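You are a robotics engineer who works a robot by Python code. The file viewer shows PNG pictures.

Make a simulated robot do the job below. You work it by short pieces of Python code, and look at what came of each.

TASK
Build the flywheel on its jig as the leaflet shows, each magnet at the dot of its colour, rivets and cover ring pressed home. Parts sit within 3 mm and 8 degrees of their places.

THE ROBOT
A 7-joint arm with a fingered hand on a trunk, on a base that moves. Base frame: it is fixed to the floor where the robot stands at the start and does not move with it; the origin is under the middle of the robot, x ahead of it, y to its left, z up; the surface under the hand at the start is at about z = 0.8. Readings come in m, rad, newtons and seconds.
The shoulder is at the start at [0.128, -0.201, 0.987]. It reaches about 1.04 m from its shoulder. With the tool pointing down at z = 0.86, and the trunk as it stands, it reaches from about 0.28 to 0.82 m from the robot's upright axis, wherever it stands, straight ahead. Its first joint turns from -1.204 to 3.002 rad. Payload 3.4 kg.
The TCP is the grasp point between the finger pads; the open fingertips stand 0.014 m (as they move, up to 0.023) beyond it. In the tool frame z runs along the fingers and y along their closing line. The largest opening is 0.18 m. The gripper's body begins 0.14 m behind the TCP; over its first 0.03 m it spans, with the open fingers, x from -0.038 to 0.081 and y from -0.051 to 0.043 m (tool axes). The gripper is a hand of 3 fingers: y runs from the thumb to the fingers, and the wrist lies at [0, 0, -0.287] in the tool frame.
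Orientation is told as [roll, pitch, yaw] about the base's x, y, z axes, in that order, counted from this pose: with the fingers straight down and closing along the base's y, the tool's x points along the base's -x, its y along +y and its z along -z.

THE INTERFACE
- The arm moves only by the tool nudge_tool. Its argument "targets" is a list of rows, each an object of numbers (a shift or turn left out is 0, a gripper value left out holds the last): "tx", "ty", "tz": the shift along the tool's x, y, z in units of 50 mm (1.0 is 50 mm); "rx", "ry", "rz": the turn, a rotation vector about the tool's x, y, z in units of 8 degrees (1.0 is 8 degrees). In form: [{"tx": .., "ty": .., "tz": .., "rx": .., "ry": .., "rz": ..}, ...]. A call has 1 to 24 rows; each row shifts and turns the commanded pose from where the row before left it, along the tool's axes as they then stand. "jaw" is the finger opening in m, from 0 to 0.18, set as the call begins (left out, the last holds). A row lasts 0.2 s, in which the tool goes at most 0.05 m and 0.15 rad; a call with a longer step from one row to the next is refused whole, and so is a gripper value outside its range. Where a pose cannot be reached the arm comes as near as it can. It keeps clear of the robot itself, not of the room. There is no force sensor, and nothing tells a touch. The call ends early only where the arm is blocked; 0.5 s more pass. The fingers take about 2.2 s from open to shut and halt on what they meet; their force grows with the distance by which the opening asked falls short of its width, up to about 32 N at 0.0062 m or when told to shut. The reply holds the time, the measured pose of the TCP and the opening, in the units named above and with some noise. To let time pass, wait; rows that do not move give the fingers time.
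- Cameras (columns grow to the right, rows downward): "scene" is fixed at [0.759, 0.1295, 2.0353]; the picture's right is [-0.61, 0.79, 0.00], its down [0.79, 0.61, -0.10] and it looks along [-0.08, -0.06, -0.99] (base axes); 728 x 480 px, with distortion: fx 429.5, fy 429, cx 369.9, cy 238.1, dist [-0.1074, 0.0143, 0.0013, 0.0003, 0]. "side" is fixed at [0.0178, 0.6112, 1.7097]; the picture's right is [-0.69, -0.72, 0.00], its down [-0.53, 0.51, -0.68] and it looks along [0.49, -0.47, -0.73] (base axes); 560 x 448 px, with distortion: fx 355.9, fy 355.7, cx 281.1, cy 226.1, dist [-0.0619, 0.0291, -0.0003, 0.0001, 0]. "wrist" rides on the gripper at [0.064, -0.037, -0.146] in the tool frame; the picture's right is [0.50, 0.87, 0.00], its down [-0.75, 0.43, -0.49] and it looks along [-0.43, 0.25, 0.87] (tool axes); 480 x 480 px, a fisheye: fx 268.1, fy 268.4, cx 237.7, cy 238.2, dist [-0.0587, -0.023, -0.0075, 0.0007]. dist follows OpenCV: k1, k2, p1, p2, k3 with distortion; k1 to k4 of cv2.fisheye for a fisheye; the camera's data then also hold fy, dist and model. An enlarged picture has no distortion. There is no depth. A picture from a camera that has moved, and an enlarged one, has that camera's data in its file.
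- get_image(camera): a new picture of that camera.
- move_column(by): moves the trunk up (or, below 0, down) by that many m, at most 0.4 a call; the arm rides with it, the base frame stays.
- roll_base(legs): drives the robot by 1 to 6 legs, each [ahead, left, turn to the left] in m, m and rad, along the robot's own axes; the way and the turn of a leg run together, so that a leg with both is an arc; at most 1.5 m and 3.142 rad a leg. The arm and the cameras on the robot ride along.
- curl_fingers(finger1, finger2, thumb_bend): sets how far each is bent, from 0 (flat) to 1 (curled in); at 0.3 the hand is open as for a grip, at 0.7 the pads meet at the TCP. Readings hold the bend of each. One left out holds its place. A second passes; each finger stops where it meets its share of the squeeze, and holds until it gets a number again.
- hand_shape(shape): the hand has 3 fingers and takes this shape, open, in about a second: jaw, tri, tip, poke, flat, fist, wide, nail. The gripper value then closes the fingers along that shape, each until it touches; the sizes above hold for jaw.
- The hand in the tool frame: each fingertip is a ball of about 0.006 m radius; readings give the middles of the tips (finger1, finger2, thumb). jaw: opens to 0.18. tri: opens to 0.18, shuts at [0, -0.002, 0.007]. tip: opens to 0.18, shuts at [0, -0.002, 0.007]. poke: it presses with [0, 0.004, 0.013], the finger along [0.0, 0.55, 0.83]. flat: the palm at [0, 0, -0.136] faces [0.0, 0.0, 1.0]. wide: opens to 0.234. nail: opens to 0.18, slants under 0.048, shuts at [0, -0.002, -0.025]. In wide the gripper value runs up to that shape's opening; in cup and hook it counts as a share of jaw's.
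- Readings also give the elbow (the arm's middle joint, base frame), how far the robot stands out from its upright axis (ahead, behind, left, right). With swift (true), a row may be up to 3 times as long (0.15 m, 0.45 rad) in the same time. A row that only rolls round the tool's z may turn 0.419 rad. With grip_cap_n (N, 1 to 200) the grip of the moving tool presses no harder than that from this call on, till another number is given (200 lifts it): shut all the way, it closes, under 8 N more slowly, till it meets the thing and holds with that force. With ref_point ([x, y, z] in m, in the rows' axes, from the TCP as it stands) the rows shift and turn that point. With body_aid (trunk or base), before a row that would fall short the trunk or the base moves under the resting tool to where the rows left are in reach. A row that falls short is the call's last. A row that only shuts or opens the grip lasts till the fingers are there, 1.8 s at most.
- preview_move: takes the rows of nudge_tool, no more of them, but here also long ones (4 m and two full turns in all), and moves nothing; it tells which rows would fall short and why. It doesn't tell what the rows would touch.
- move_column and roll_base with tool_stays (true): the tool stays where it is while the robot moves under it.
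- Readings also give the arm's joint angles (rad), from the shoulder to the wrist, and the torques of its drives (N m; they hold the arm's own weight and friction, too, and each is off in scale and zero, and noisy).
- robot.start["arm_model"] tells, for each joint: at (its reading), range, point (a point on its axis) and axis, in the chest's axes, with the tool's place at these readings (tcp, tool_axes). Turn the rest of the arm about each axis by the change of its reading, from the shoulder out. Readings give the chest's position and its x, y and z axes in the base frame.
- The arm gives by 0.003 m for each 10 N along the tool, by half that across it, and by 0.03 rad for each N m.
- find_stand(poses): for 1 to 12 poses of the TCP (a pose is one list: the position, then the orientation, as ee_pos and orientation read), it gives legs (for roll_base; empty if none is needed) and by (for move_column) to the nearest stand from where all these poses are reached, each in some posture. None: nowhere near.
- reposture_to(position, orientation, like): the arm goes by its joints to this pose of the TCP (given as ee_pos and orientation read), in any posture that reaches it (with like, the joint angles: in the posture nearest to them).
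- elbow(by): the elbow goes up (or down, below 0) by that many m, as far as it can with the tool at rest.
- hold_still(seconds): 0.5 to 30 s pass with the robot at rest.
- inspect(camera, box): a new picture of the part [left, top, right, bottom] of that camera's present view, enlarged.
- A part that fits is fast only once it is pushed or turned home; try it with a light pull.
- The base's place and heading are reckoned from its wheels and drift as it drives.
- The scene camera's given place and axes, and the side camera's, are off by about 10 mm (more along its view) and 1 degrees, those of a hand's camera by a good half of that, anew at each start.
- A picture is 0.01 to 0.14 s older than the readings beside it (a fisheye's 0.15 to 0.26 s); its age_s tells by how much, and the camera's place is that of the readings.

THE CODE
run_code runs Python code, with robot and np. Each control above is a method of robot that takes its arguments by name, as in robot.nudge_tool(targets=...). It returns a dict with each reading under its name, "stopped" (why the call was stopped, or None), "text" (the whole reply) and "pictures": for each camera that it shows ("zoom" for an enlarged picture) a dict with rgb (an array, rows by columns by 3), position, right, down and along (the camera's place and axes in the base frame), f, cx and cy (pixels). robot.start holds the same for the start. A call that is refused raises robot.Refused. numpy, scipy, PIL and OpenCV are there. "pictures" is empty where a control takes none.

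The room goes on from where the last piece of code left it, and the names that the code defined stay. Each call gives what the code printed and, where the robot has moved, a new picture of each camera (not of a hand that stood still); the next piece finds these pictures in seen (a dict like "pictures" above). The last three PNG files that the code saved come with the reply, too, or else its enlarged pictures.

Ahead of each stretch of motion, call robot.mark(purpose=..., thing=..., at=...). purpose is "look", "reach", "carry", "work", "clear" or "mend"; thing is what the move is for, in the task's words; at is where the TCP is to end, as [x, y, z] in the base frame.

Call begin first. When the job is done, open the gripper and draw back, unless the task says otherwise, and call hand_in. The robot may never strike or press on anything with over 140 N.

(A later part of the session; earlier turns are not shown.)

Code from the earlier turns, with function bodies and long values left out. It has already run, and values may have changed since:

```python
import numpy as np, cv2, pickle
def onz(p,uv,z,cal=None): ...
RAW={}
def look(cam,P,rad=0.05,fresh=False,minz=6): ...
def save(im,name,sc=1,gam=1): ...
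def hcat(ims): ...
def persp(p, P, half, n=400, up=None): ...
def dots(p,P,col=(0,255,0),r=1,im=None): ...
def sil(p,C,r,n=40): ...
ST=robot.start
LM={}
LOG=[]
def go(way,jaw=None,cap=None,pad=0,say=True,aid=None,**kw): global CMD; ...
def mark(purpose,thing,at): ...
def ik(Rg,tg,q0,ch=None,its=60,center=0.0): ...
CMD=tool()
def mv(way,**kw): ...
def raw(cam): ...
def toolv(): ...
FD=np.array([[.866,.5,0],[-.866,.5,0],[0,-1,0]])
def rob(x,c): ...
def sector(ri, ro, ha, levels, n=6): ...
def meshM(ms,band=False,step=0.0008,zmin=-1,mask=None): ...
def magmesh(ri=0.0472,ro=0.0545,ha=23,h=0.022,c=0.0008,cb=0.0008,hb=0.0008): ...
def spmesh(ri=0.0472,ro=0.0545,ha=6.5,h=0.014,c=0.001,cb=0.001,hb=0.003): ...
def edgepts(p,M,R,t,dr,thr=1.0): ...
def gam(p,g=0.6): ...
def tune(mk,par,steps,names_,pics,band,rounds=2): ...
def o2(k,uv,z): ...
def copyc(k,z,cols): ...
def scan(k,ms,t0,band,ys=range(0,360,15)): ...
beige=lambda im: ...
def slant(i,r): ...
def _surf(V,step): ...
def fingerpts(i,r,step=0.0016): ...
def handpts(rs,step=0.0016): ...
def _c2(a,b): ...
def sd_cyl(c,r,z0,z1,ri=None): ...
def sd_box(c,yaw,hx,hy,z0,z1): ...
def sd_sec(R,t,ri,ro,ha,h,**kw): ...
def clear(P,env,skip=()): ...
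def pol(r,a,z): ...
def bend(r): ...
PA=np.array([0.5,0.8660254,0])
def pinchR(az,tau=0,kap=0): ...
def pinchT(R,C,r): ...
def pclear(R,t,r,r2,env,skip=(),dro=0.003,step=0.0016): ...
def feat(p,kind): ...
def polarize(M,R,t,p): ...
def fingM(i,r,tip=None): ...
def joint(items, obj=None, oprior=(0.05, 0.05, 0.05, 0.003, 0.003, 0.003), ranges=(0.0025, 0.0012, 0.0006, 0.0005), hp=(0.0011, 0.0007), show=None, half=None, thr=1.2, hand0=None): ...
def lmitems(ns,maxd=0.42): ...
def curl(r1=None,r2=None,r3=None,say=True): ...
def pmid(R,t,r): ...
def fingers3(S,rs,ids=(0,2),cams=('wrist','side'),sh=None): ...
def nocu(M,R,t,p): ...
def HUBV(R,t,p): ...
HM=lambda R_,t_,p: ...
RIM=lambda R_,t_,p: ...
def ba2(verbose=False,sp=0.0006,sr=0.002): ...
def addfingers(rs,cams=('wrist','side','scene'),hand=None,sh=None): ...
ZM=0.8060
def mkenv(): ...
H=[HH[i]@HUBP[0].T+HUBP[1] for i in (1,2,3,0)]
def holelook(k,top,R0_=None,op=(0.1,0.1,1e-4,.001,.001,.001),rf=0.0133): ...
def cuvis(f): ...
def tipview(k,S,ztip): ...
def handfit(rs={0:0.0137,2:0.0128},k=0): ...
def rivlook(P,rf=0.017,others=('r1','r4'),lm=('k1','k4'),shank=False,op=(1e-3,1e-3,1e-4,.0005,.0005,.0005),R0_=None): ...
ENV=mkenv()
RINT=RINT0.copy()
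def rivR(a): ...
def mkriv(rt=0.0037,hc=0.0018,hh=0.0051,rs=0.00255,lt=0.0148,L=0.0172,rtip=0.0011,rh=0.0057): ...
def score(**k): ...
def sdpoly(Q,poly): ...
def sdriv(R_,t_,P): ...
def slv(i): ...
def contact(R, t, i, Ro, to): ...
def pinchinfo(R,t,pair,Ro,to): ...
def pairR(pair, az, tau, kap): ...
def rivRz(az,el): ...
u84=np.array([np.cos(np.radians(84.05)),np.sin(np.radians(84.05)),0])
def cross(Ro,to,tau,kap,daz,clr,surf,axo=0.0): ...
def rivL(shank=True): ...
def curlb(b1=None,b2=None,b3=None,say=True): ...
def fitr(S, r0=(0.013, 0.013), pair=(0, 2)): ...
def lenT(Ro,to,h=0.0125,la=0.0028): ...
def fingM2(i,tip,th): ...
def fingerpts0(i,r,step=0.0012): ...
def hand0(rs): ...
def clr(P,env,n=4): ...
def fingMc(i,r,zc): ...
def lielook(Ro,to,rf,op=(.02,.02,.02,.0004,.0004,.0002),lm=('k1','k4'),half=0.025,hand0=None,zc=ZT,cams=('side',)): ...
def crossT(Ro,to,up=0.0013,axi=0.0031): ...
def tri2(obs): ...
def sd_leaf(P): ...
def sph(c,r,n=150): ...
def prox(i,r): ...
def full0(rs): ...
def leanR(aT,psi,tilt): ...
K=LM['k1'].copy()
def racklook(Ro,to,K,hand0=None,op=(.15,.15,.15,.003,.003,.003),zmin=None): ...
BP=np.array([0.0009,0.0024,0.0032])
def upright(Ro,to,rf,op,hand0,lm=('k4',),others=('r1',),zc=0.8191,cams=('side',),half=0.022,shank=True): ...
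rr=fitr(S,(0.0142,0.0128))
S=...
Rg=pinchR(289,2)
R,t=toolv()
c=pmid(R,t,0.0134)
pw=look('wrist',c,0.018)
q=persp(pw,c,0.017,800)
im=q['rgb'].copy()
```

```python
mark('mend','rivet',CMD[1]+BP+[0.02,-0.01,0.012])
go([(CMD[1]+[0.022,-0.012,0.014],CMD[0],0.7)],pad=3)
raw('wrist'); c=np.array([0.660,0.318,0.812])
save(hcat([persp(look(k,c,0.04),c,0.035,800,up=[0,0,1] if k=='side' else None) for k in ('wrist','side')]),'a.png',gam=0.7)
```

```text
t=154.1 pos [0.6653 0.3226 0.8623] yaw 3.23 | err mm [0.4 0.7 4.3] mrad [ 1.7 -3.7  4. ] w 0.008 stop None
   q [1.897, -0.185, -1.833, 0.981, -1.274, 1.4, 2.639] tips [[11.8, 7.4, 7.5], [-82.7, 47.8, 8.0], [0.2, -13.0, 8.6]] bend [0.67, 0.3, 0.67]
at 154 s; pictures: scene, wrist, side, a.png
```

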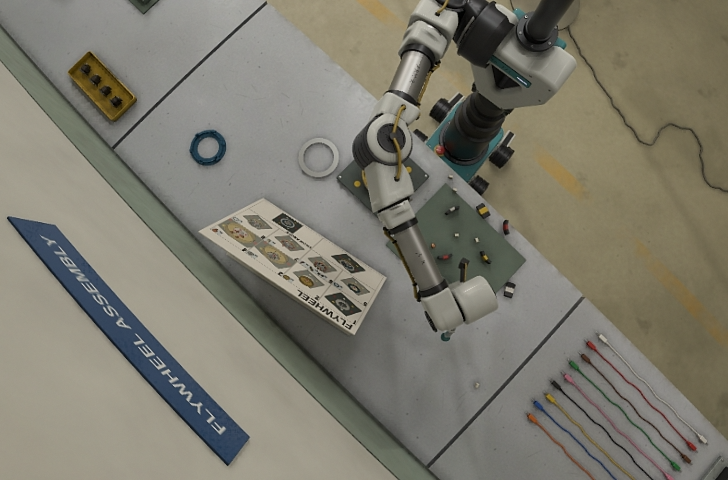

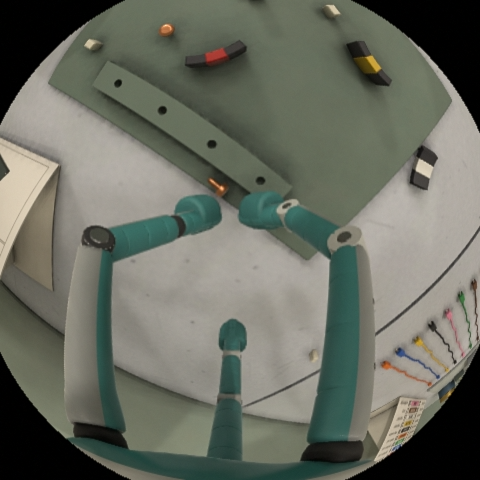

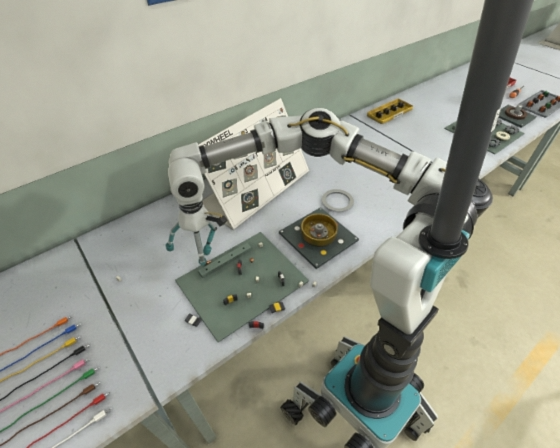

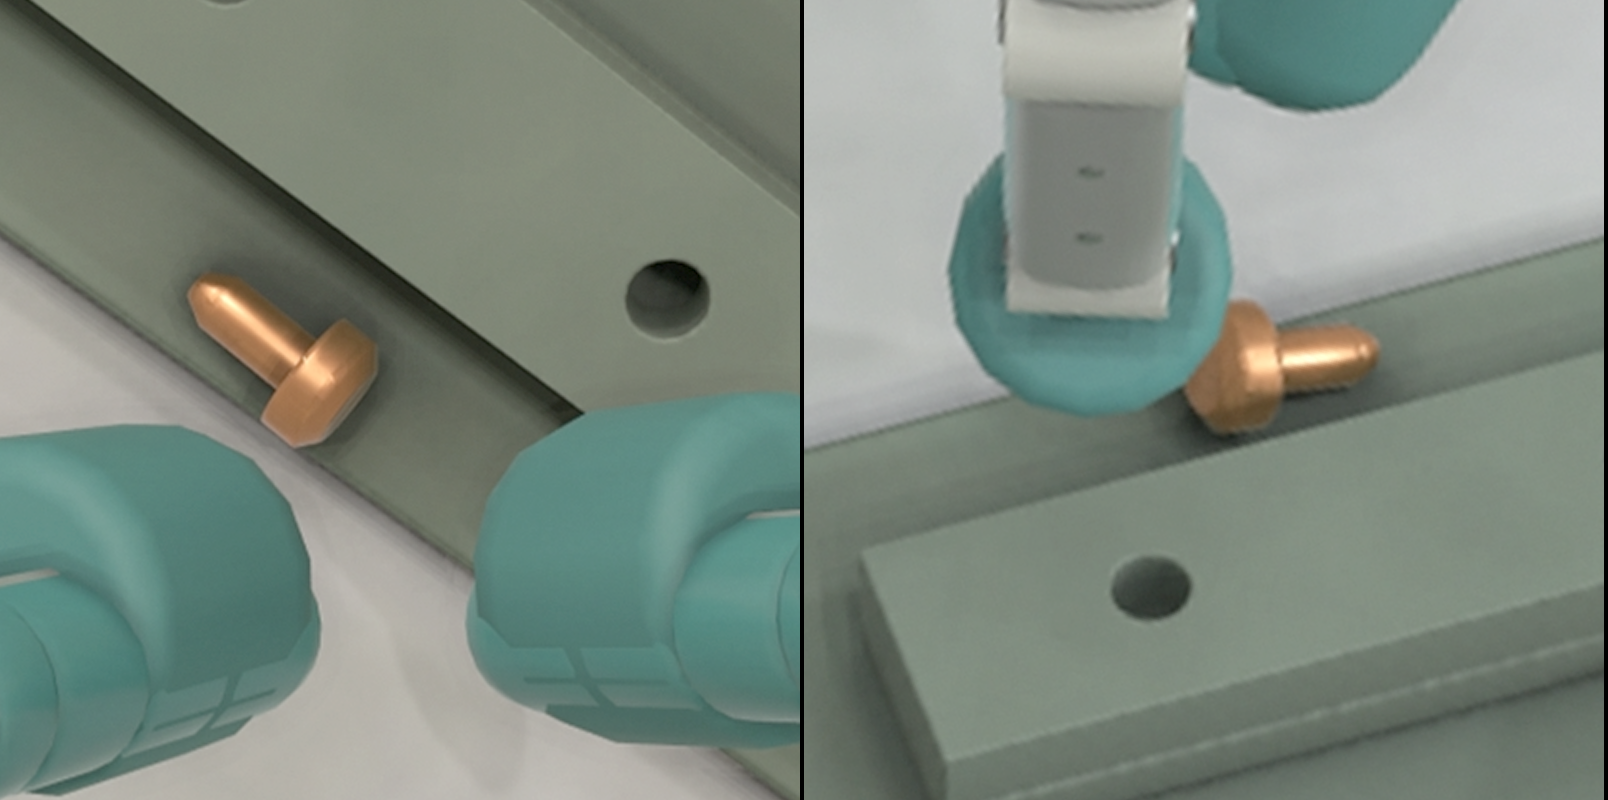

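```python
rr=fitr(S,(0.0135,0.013)); print(rr)
pw0=RAW['wrist']; Q=onz(pw0,np.array([223,189.]),0.8125); print(Q)
S=lielook(rivRz(86,18.4),Q+[0.001,0.004,0.0006],(rr[0][0]/1000,rr[1][0]/1000),op=(.03,.03,.15,.003,.003,.0003),hand0=CMD[1]+[0.0014,0.003,0.003],lm=('k1','k2','k3','k4'),zc=ZM); R,t=S['hand']; Ro,to=S['obj']
HB=to-Ro[:,2]*0.0034; print(HB,'to rack',ENV['rack'](HB[None]),'to mat edge',sd_box([0.5419,0.2752],-5.95,0.125,0.16,0,2)(HB[None]),'along rack from k1',(HB-LM['k1'])@u84)
```

```text
[(np.float64(13.68), np.float64(-0.38)), (np.float64(12.8), np.float64(0.5))]
[0.6612 0.3114 0.8125]
[(120, 0.12), (88, 0.1), (83, 0.17), (77, 0.18), (30, 0.1), (30, 0.11)] [ 4.9 -1.5 -0.5  0.4  2.5 -0.8]
top [0.6627 0.3171 0.8127] az 86.9 el 16.8 bias [0.0011 0.0028 0.0031] [ 4.9 -4.4  3. ]
[0.6625 0.3138 0.8117] to rack [0.0142] to mat edge [-0.009] along rack from k1 -0.016629803251447004
at 154 s; pictures: a.png
```

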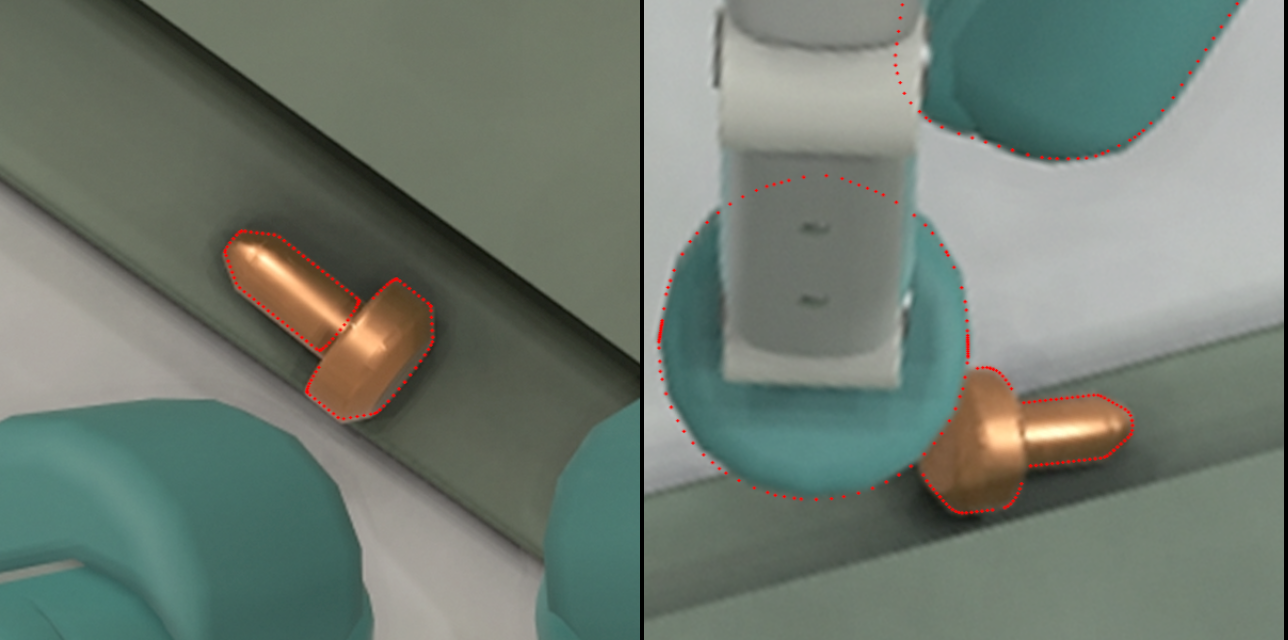

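```python
E2=dict(ENV); E2['riv']=lambda P:sdriv(Ro,to,P)[0]; hz=Ro[:,2]*[1,1,0]; hz/=np.linalg.norm(hz); lat=np.array([hz[1],-hz[0],0])
SHo=to-Ro[:,2]*0.0051; fT=FD[2]*0.0128+[0,0,0.007]
B0=np.array([SHo[0],SHo[1],ZM+0.0123])-hz*0.0105+lat*0.0004; dirp=np.array([np.cos(np.radians(86)),np.sin(np.radians(86)),0]); B1=B0+dirp*0.058
for az,kap in ((213,-22),(205,-18),(205,-22),(198,-15)):
    Rk=pinchR(az,4,kap); P=full0([0.0137,0.096,0.0128])@Rk.T
    q,e,m=ik(Rk,B1-Rk@fT,ST['joint angles'])
    print(az,kap,clr(P+B0-Rk@fT,E2),clr(P+B0+dirp*0.03-Rk@fT,ENV,2),round(e*1000,1),np.round(q,2))
```

```text
213 -22 [(1.2, 'riv'), (1.9, 'rack'), (6.4, 'mat'), (12.1, 'table')] [(1.9, 'rack'), (6.4, 'mat')] 0.0 [ 1.68 -0.09 -1.71  0.9  -1.16  1.24  2.42]
205 -18 [(1.2, 'rack'), (1.3, 'riv'), (6.4, 'mat'), (12.1, 'table')] [(0.7, 'rack'), (6.4, 'mat')] 0.0 [ 1.73 -0.1  -1.75  0.96 -1.21  1.2   2.64]
205 -22 [(1.2, 'riv'), (2.5, 'rack'), (6.4, 'mat'), (12.1, 'table')] [(2.3, 'rack'), (6.4, 'mat')] 0.0 [ 1.7  -0.06 -1.73  0.98 -1.19  1.17  2.6 ]
198 -15 [(1.3, 'riv'), (1.6, 'rack'), (6.3, 'mat'), (12.0, 'table')] [(0.9, 'rack'), (6.3, 'mat')] 0.0 [ 1.76 -0.12 -1.79  0.99 -1.25  1.18  2.82]
at 154 s; pictures: none, as the robot has not moved
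```

```python
Rk=pinchR(208,4,-26); BP=np.array([0.0011,0.0028,0.0033]); mark('mend','rivet',B1-Rk@fT)
print(clr(full0([0.0137,0.096,0.0128])@Rk.T+B0-Rk@fT,E2))
mv([(B0+[0,0,0.022]-Rk@fT,Rk),(B0+[0,0,0.008]-Rk@fT,Rk,0.4)],rnd=0.005,pad=3)
S=lielook(Ro,to,(0.0137,0.0128),op=(.02,.02,.02,.0003,.0003,.0002),hand0=CMD[1]+BP,lm=('k1','k2','k3','k4'),zc=ZM); R,t=S['hand']; print((B0+(S['obj'][1]-to)-(t+R@fT))*1000)
```

```text
[(1.2, 'riv'), (3.8, 'rack'), (6.4, 'mat'), (12.1, 'table')]
t=156.0 pos [0.6616 0.3085 0.8395] yaw -0.90 | err mm [-1.3  0.9  4.9] mrad [ 3.9 -6.8  1.2] w 0.008 stop None
   q [1.686, 0.124, -1.691, 1.168, -1.173, 1.161, 2.531] tips [[11.8, 7.4, 7.5], [-82.7, 47.8, 8.0], [0.2, -13.0, 8.6]] bend [0.67, 0.3, 0.67]
[(28, 0.06), (0, None), (80, 0.13), (43, 0.28), (30, 0.14), (30, 0.07), (30, 0.09)] [ 0.3 -1.3  1.7  1.9  2.  -1.2]
top [0.6626 0.317  0.8127] az 86.4 el 16.7 bias [0.0014 0.0028 0.0029] [ 5.7 -7.6  3.3]
[-0.5822 -0.186  -7.6096]
at 156 s; pictures: scene, wrist, side, a.png
```

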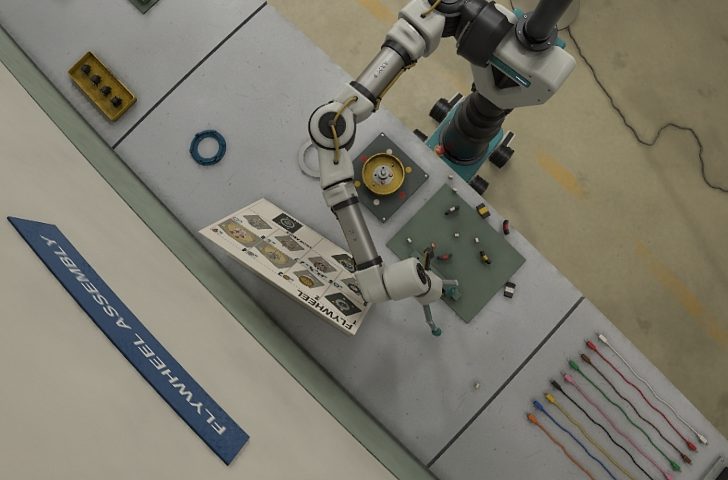

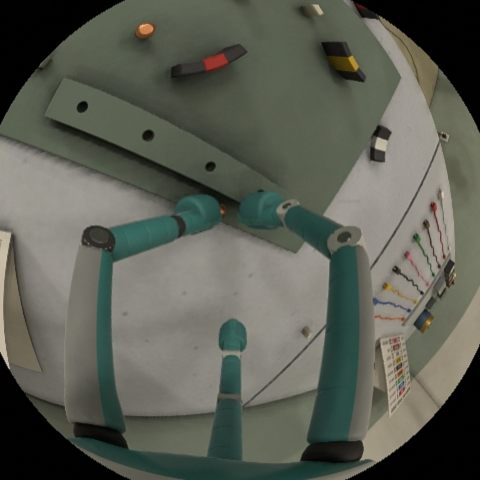

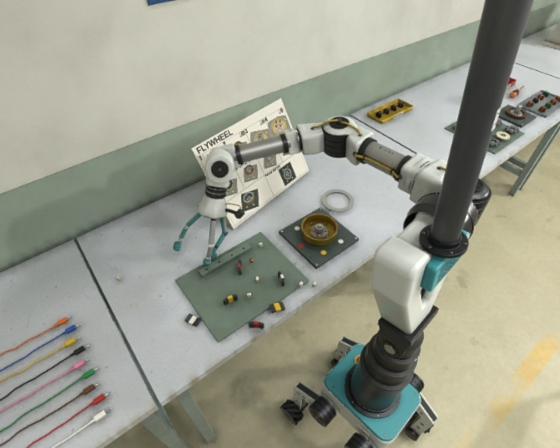

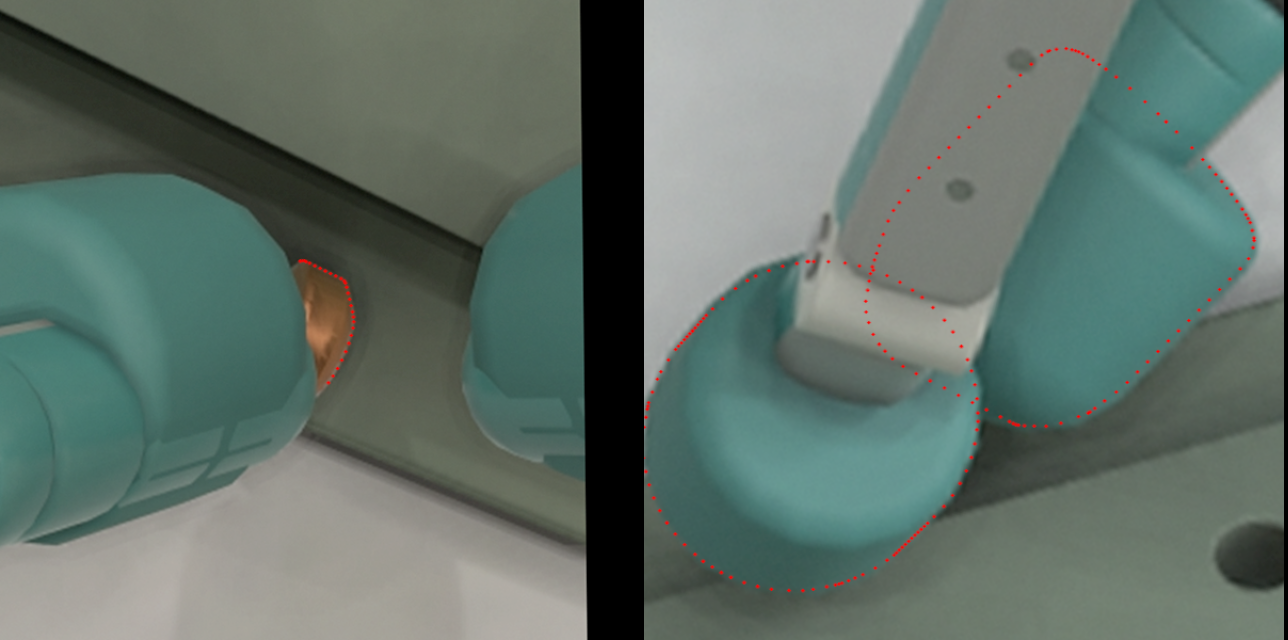

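```python
p1=CMD[1]+[-0.0004,-0.0002,-0.0077]
go([(p1,CMD[0],0.2),(p1+dirp*0.030,CMD[0],0.2)],rnd=0.001,pad=2)
raw('wrist'); R,t=toolv(); c=B0+dirp*0.036-[0,0,0.004]
save(hcat([persp(look(k,c,0.04),c,0.025,650,up=[0,0,1] if k=='side' else None) for k in ('wrist','side','scene')]),'a.png',gam=0.7); print(ST['joint torques'])
```

```text
t=157.8 pos [0.664  0.3384 0.8316] yaw -0.90 | err mm [-0.6  1.1  4.7] mrad [ 3.9 -6.8  1.2] w 0.0073 stop None
   q [1.674, 0.045, -1.695, 1.084, -1.171, 1.157, 2.524] tips [[11.8, 7.4, 7.5], [-82.7, 47.8, 8.0], [0.1, -13.1, 7.1]] bend [0.67, 0.3, 0.67]
[26.33, -0.23, 9.0, 0.58, 0.9, -0.17, 0.06]
at 158 s; pictures: scene, wrist, side, a.png
```

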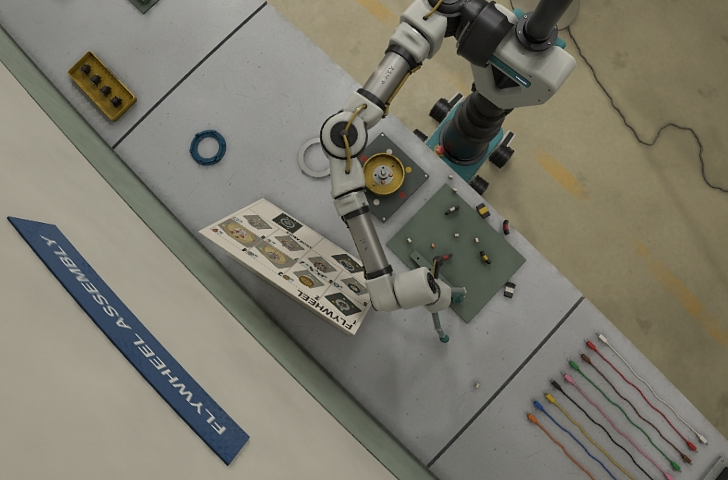

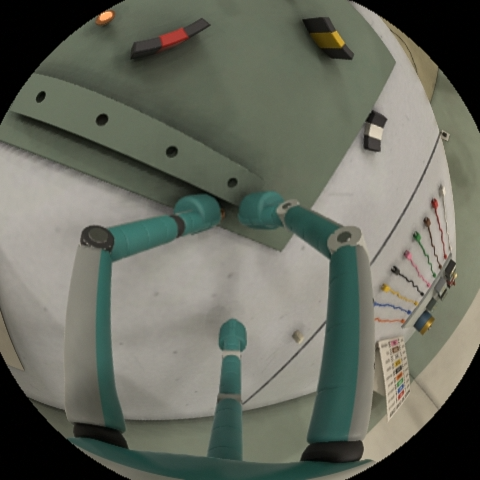

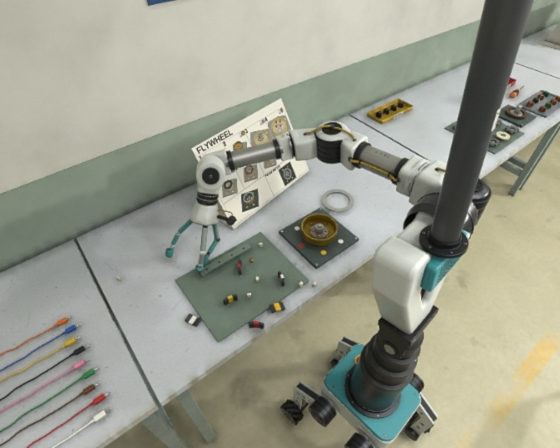

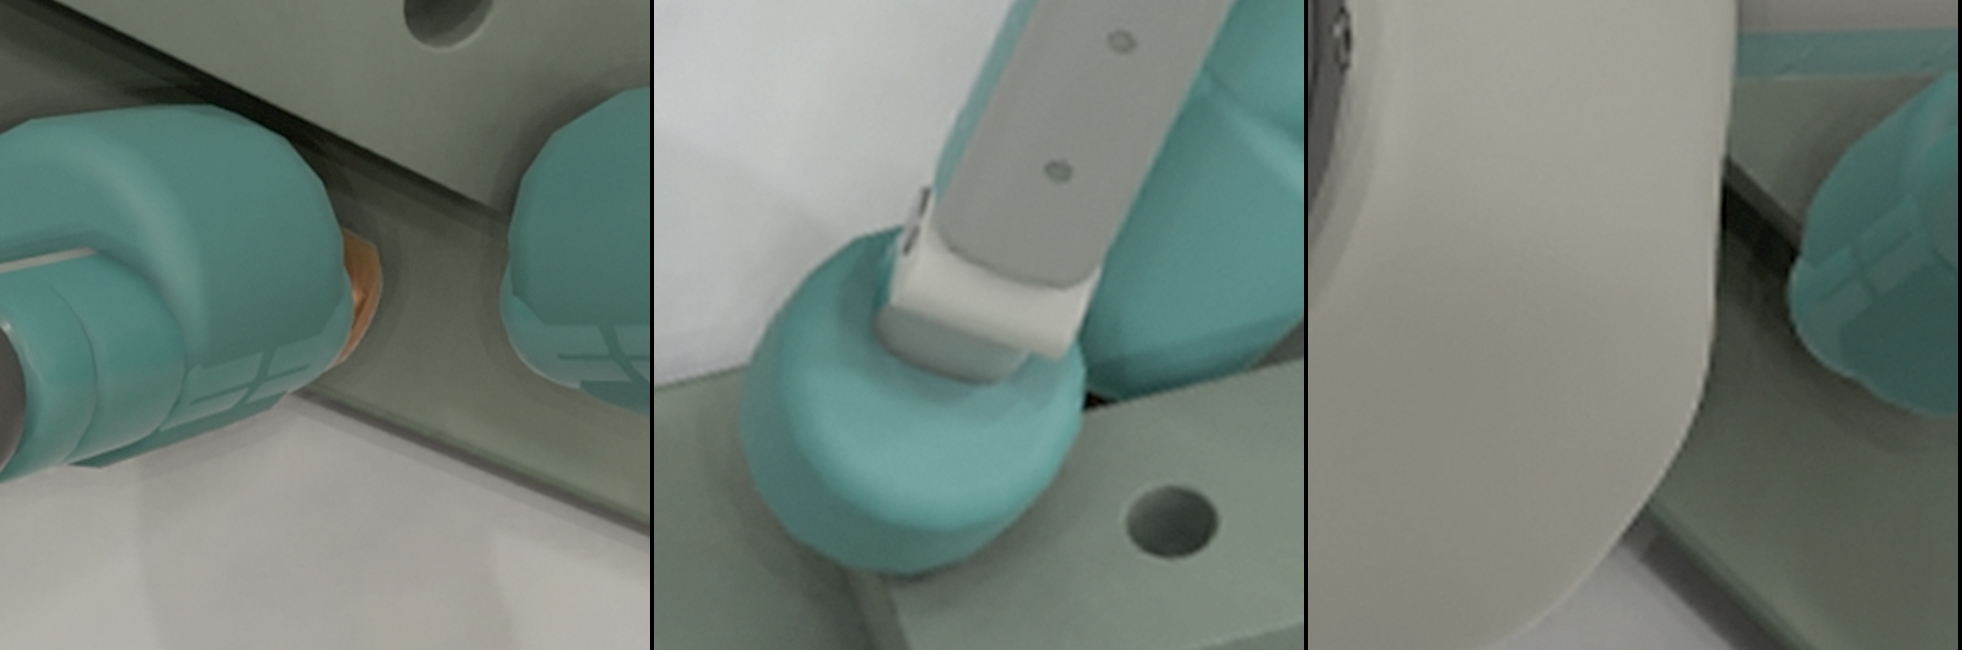

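```python
d2=np.array([np.cos(np.radians(81)),np.sin(np.radians(81)),0])*0.032
p2=CMD[1]+d2; ton=to+dirp*0.0262+d2
def crossT(Ro,to,up=0.0013,axi=0.0033,kap=0):
    ax=Ro[:,2]; n_=np.cross(np.cross(ax,[0,0,1]),ax); n_/=np.linalg.norm(n_); R=pinchR(np.degrees(np.arctan2(ax[1],ax[0]))+180,0,kap)
    return R,pinchT(R,to-ax*axi+n_*up,0.0128)-R@PA*0.0002
RG,TG=crossT(rivRz(84,18),ton,0.0002,kap=-7)
go([(p2,CMD[0],0.2)],say=False)
go([(p2+[0,-0.002,0.004],CMD[0],0.3),(p2+[0,-0.002,0.014],CMD[0],0.7),(TG-BP+[0,0,0.018],RG),(TG-BP+[0,0,0.012],RG,0.4)],rnd=0.003)
curlb(0.660,None,0.660)
rr=fitr(S,(0.016,0.016)); print(rr)
S=lielook(rivRz(84,18),ton,(rr[0][0]/1000,rr[1][0]/1000),op=(.03,.03,.15,.003,.003,.0002),hand0=CMD[1]+BP,lm=('k1','k2','k3','k4'),zc=ZM); R,t=S['hand']; Ro,to=S['obj']
HB=to-Ro[:,2]*0.0034; print(HB,'to mat edge',sd_box([0.5419,0.2752],-5.95,0.125,0.16,0,2)(HB[None]),'along rack from k1',(HB-LM['k1'])@u84)
```

```text
t=162.5 pos [0.6695 0.374  0.8391] yaw 47.53 | err mm [-0.3 -1.1 11.6] mrad [  35.4   21.5 -114.8] w 0.0079 stop None
   q [1.717, -0.389, -1.679, 0.497, -1.325, 1.559, 1.621] tips [[11.8, 7.4, 7.5], [-82.7, 47.8, 8.0], [0.5, -12.7, 7.4]] bend [0.67, 0.3, 0.67]
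clock: 162.5
ee_pos: [0.6695, 0.374, 0.8391]
orientation: [0.145, 0.047, 0.833]
gripper_width: 0.0079
shape: fingers
bend: [0.67, 0.3, 0.67]
fingertips: [[0.0118, 0.0074, 0.0075], [-0.0827, 0.0478, 0.008], [0.0005, -0.0127, 0.0074]]
joint angles: [1.717, -0.389, -1.679, 0.497, -1.325, 1.559, 1.621]
joint torques: [25.81, 0.09, 5.81, -0.3, 0.84, 0.09, 0.16]
elbow: [0.5059, 0.0589, 1.1296]
out of reach, approached as far as the arm can: row 9 (row 9: joint 2 at its end (1 is at the shoulder); short by 0.002 m and 0.087 rad)
joints allow a turn about the tool's z of: [1.396, -4.538]
trunk travel left (down, up): [-0.239, 0.303]
robot x, y, heading: [0.096, 0.0862, 0.003]
stands out: [0.712, 0.264, 0.392, 0.278]
chest position: [0.1461, 0.0834, 1.1318]
chest axes: [[0.9899, 0.0015, -0.1418], [-0.0015, 1.0, 0.0001], [0.1418, 0.0001, 0.9899]]
t=163.4 pos [0.6695 0.3739 0.8392] yaw 47.53 | err mm [-0.3 -1.2 11.7] mrad [  35.4   21.5 -114.8] w 0.0115 stop None
   q [1.717, -0.389, -1.679, 0.499, -1.325, 1.559, 1.621] tips [[12.8, 8.2, 7.9], [-82.7, 47.8, 8.0], [0.2, -15.0, 7.3]] bend [0.66, 0.3, 0.66]
[(np.float64(16.0), np.float64(0.0)), (np.float64(16.0), np.float64(0.0))]
[(111, 0.13), (28, 0.03), (78, 0.18), (88, 0.23), (30, 0.1), (30, 0.07), (30, 0.1)] [ 2.7  1.3  1.6  0.9  2.3 -1.5]
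top [0.6679 0.3756 0.8125] az 86.6 el 18.2 bias [0.0004 0.0014 0.0096] [  38.2   22.9 -112.8]
[0.6677 0.3723 0.8114] to mat edge [-0.01] along rack from k1 0.0421199732233138
at 163 s; pictures: scene, wrist, side, a.png
```

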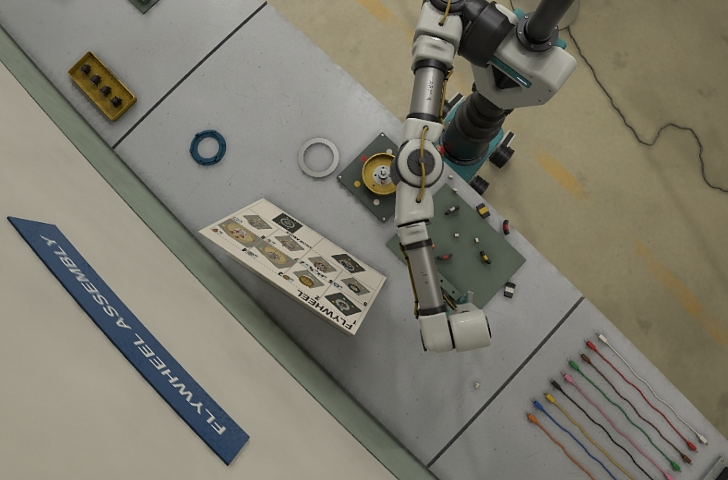

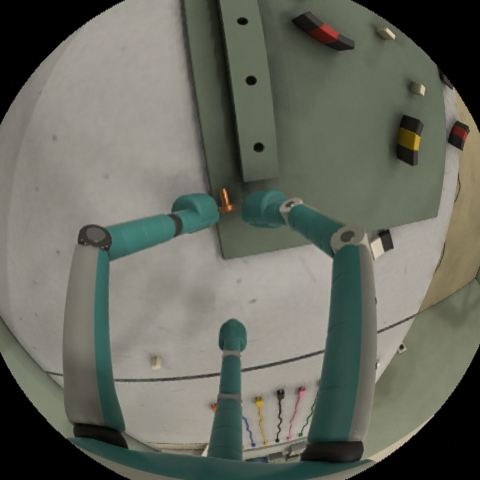

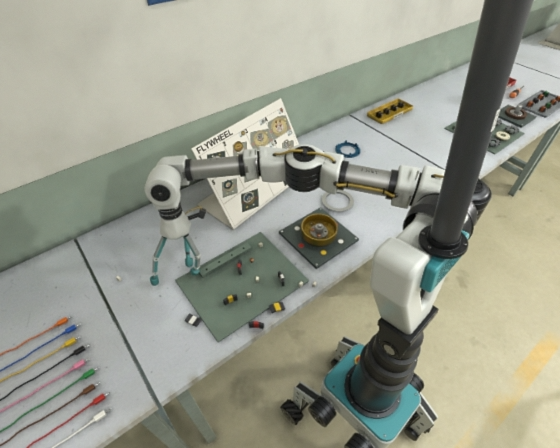

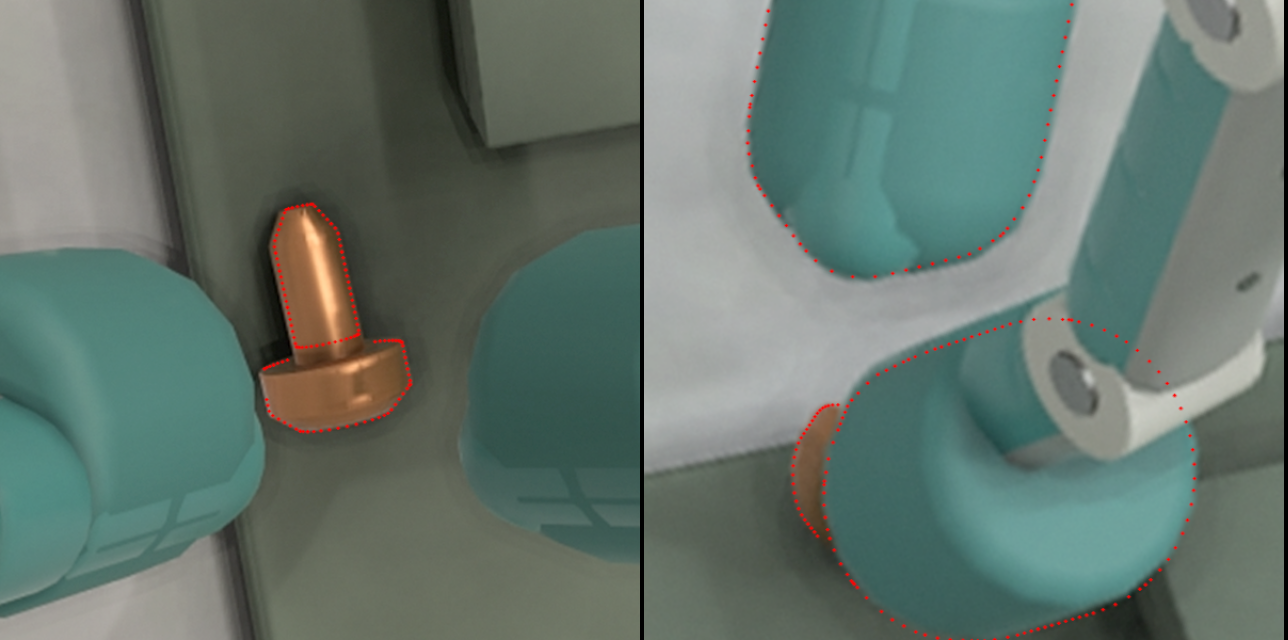

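```python
import inspect
ps=[raw(c) for c in ('scene','side','wrist')]
save(hcat([cv2.resize(ps[0]['rgb'],None,fx=1.5,fy=1.5,interpolation=cv2.INTER_CUBIC),cv2.resize(ps[1]['rgb'],None,fx=1.5,fy=1.5,interpolation=cv2.INTER_CUBIC)]),'a.png')
Ro,to=S['obj']
save(hcat([cv2.resize(ps[2]['rgb'],(800,800),interpolation=cv2.INTER_CUBIC),persp(look('wrist',to,0.05),to,0.045,800)['rgb']]),'b.png')
save(hcat([persp(look('side',to,0.06),to,0.05,800,up=[0,0,1])['rgb'],persp(look('side',[0.5,0.3,0.81],0.25),[0.5,0.3,0.81],0.22,1000,up=[0,0,1])['rgb']]),'c.png')
```

```text
at 163 s; pictures: a.png, b.png, c.png
```

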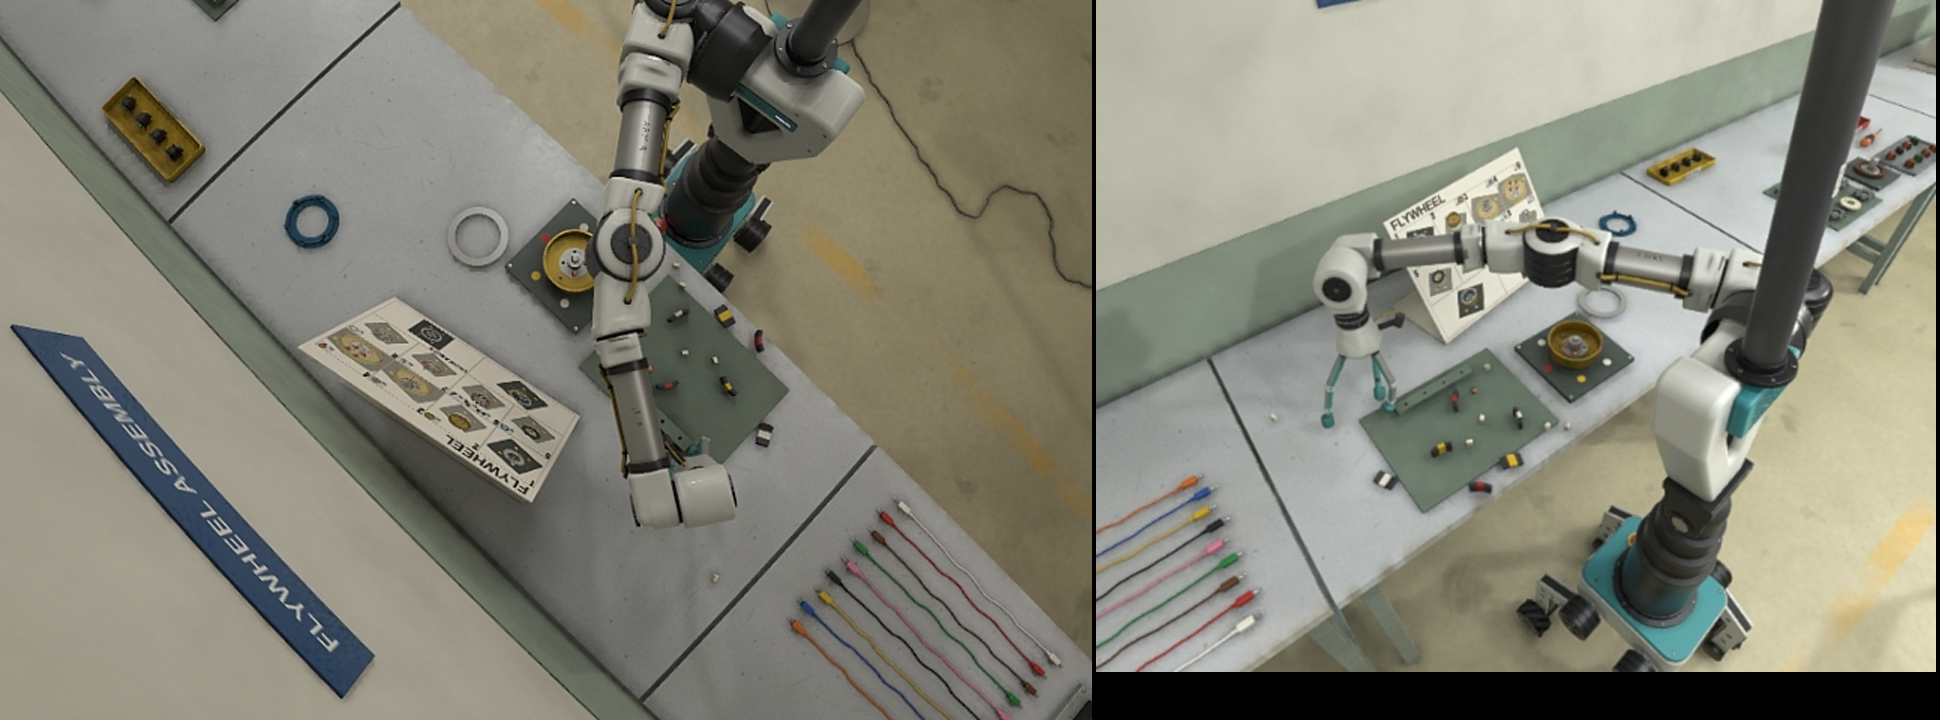

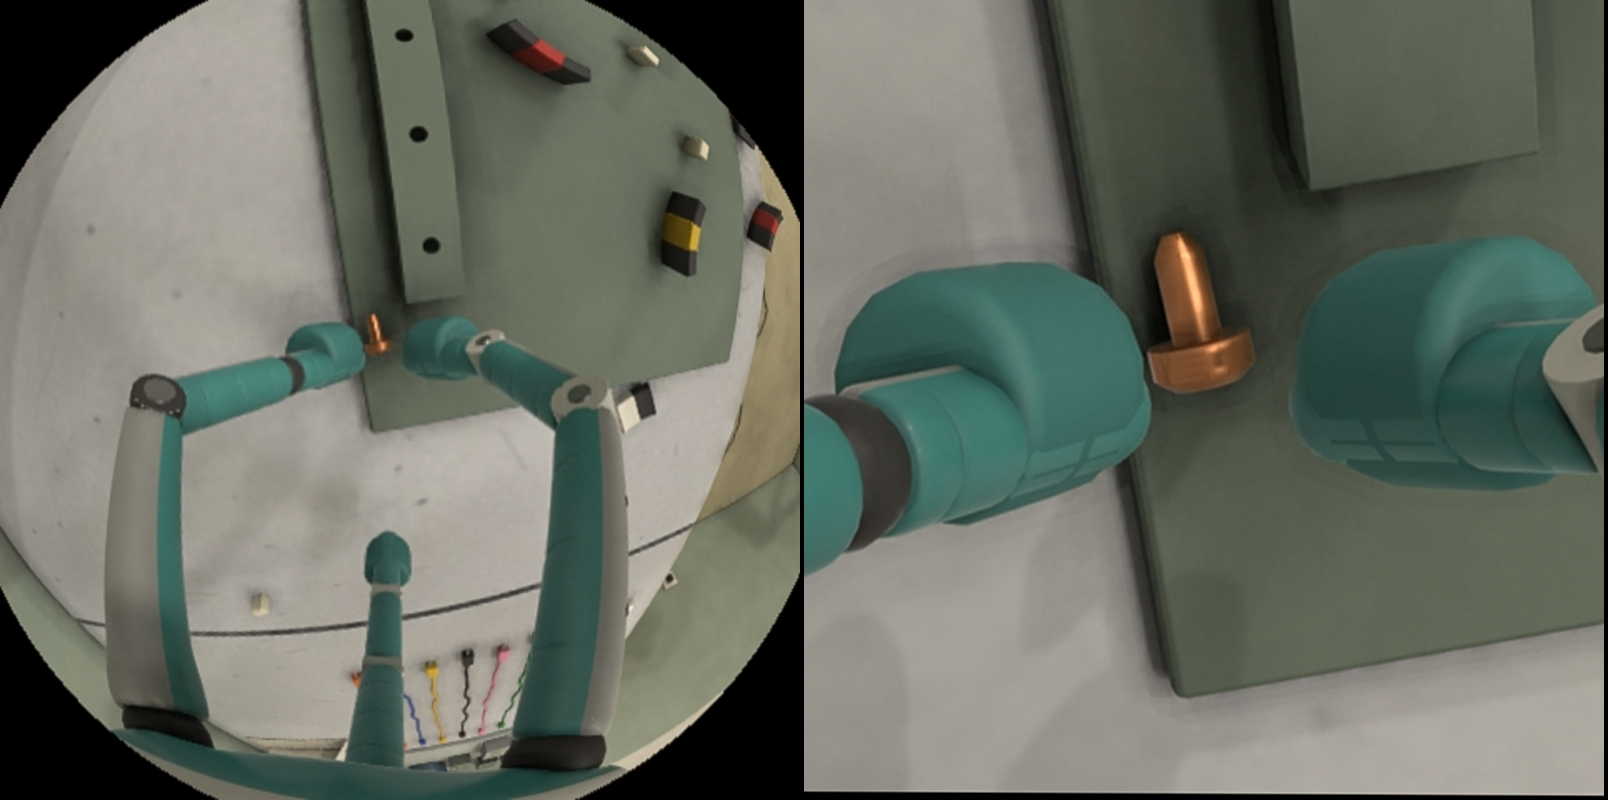

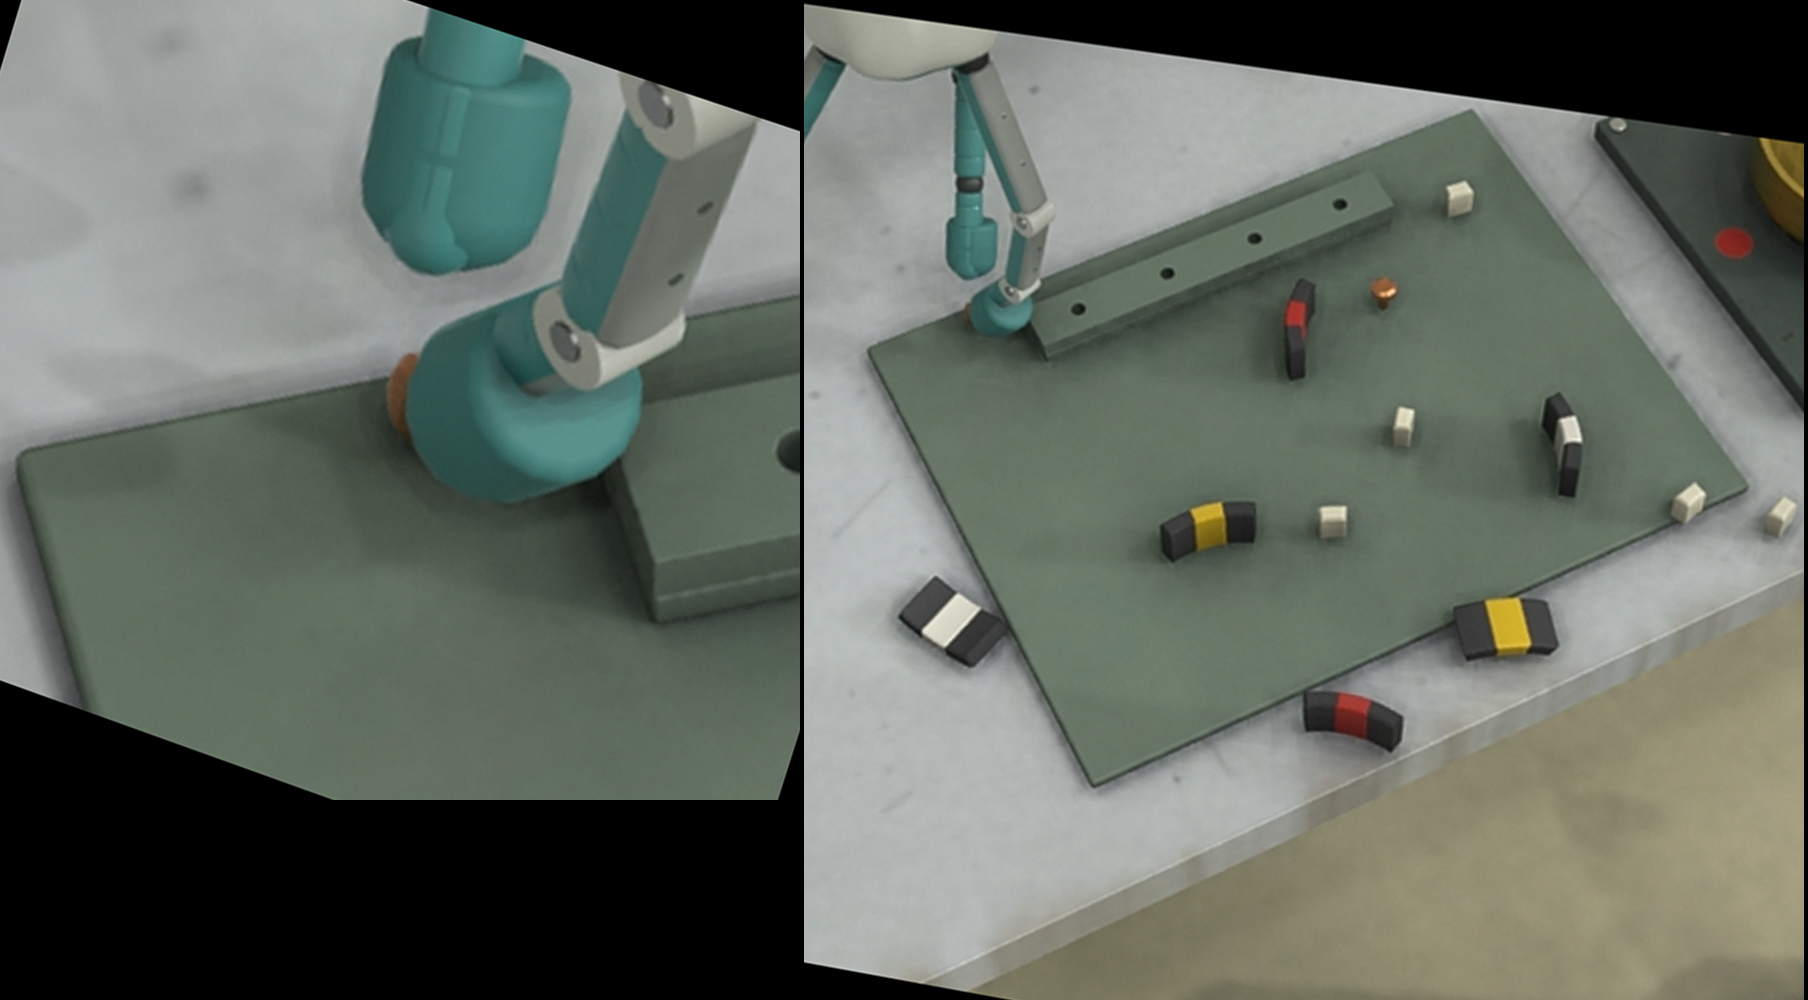

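```python
import linecache
ks=[k for k in linecache.cache if k.startswith('<')]
print(ks[-40:])
print(lielook.__code__.co_filename, racklook.__code__.co_filename, crossT.__code__.co_filename, leanR.__code__.co_filename, upright.__code__.co_filename)
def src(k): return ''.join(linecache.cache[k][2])
```

```text
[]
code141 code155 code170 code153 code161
at 163 s; pictures: none, as the robot has not moved
```

```python
import re
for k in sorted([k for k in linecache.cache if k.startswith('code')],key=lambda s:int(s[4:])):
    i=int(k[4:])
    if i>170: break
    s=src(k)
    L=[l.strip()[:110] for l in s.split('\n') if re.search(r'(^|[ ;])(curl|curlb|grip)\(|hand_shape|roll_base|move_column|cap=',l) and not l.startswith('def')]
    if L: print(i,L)
for st,c in LOG[-70:]:
    pass
```

```text
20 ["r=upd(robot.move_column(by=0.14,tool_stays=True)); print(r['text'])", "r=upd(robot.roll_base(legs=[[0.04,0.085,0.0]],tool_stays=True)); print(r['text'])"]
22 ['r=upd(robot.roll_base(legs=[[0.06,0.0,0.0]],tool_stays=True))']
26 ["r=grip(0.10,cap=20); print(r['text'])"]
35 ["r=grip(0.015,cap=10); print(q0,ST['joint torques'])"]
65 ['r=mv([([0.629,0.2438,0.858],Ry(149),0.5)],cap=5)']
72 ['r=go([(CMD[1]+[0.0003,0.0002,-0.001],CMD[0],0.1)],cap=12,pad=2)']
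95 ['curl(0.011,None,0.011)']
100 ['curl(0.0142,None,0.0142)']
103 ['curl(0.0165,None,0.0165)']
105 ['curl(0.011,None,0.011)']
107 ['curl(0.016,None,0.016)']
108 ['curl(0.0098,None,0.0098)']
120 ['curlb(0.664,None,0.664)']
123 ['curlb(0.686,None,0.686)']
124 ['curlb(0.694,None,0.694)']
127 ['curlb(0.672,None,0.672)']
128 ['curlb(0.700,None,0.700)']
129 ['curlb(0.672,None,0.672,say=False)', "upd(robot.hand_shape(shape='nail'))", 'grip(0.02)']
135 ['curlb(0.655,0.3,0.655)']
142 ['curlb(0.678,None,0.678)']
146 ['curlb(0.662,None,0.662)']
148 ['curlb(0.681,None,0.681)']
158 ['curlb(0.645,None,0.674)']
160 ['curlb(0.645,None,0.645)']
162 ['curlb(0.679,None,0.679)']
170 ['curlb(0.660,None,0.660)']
at 163 s; pictures: none, as the robot has not moved
```

```python
last=None
for j,(st,c) in enumerate(LOG):
    tp=np.array(st['fingertips']); r=np.hypot(tp[:,0],tp[:,1])*1000
    if r[0]<15 and r[1]>50: print(j,st['clock'],np.round(st['ee_pos'],3).tolist(),np.round(r[[0,2]],1).tolist(),st['bend'][0],st['bend'][2])
```

```text
30 55.2 [0.626, 0.238, 0.835] [14.3, 13.1] 0.67 0.67
31 56.7 [0.627, 0.235, 0.864] [14.3, 13.1] 0.67 0.67
32 59.2 [0.512, -0.015, 0.873] [14.3, 13.1] 0.67 0.67
33 60.3 [0.513, -0.015, 0.859] [14.3, 13.1] 0.67 0.67
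34 61.0 [0.514, -0.016, 0.856] [14.3, 13.1] 0.67 0.67
35 61.5 [0.514, -0.016, 0.856] [14.3, 13.1] 0.67 0.67
36 62.6 [0.514, -0.016, 0.85] [14.3, 13.1] 0.67 0.67
42 70.1 [0.631, 0.282, 0.836] [12.6, 14.0] 0.67 0.67
43 71.3 [0.631, 0.279, 0.865] [13.2, 14.0] 0.67 0.67
44 73.9 [0.488, -0.012, 0.876] [13.1, 14.0] 0.67 0.67
45 75.0 [0.489, -0.012, 0.856] [13.1, 14.0] 0.67 0.67
46 75.9 [0.49, -0.012, 0.848] [13.1, 14.0] 0.67 0.67
53 85.4 [0.655, 0.328, 0.831] [13.7, 14.3] 0.67 0.67
54 86.6 [0.655, 0.329, 0.86] [13.7, 14.3] 0.67 0.67
57 90.0 [0.657, 0.329, 0.829] [12.0, 10.8] 0.68 0.68
58 91.4 [0.655, 0.33, 0.859] [10.7, 10.8] 0.68 0.68
59 94.4 [0.684, 0.359, 0.83] [10.7, 10.8] 0.68 0.68
63 97.6 [0.684, 0.358, 0.822] [11.4, 11.1] 0.68 0.68
64 98.5 [0.685, 0.358, 0.822] [9.4, 9.1] 0.69 0.69
65 99.6 [0.683, 0.36, 0.834] [9.3, 9.1] 0.69 0.69
66 100.5 [0.683, 0.36, 0.834] [12.8, 12.6] 0.67 0.67
67 101.6 [0.685, 0.358, 0.819] [12.8, 12.6] 0.67 0.67
68 102.7 [0.685, 0.357, 0.82] [7.9, 6.4] 0.7 0.7
69 103.6 [0.684, 0.358, 0.82] [12.4, 12.7] 0.67 0.66
70 104.7 [0.683, 0.358, 0.85] [12.4, 12.7] 0.67 0.66
82 130.8 [0.7, 0.356, 0.841] [14.1, 13.8] 0.67 0.67
85 135.3 [0.696, 0.354, 0.816] [14.3, 15.3] 0.66 0.66
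87 137.4 [0.696, 0.353, 0.815] [14.2, 10.0] 0.67 0.68
95 151.2 [0.644, 0.336, 0.835] [14.9, 12.7] 0.66 0.67
96 152.7 [0.642, 0.336, 0.848] [14.6, 11.8] 0.66 0.68
97 154.1 [0.665, 0.323, 0.862] [13.9, 13.0] 0.67 0.67
98 156.0 [0.662, 0.308, 0.84] [13.9, 13.0] 0.67 0.67
99 157.8 [0.664, 0.338, 0.832] [13.9, 13.1] 0.67 0.67
100 159.3 [0.668, 0.371, 0.831] [13.9, 11.8] 0.67 0.67
101 162.5 [0.67, 0.374, 0.839] [13.9, 12.7] 0.67 0.67
at 163 s; pictures: none, as the robot has not moved
```

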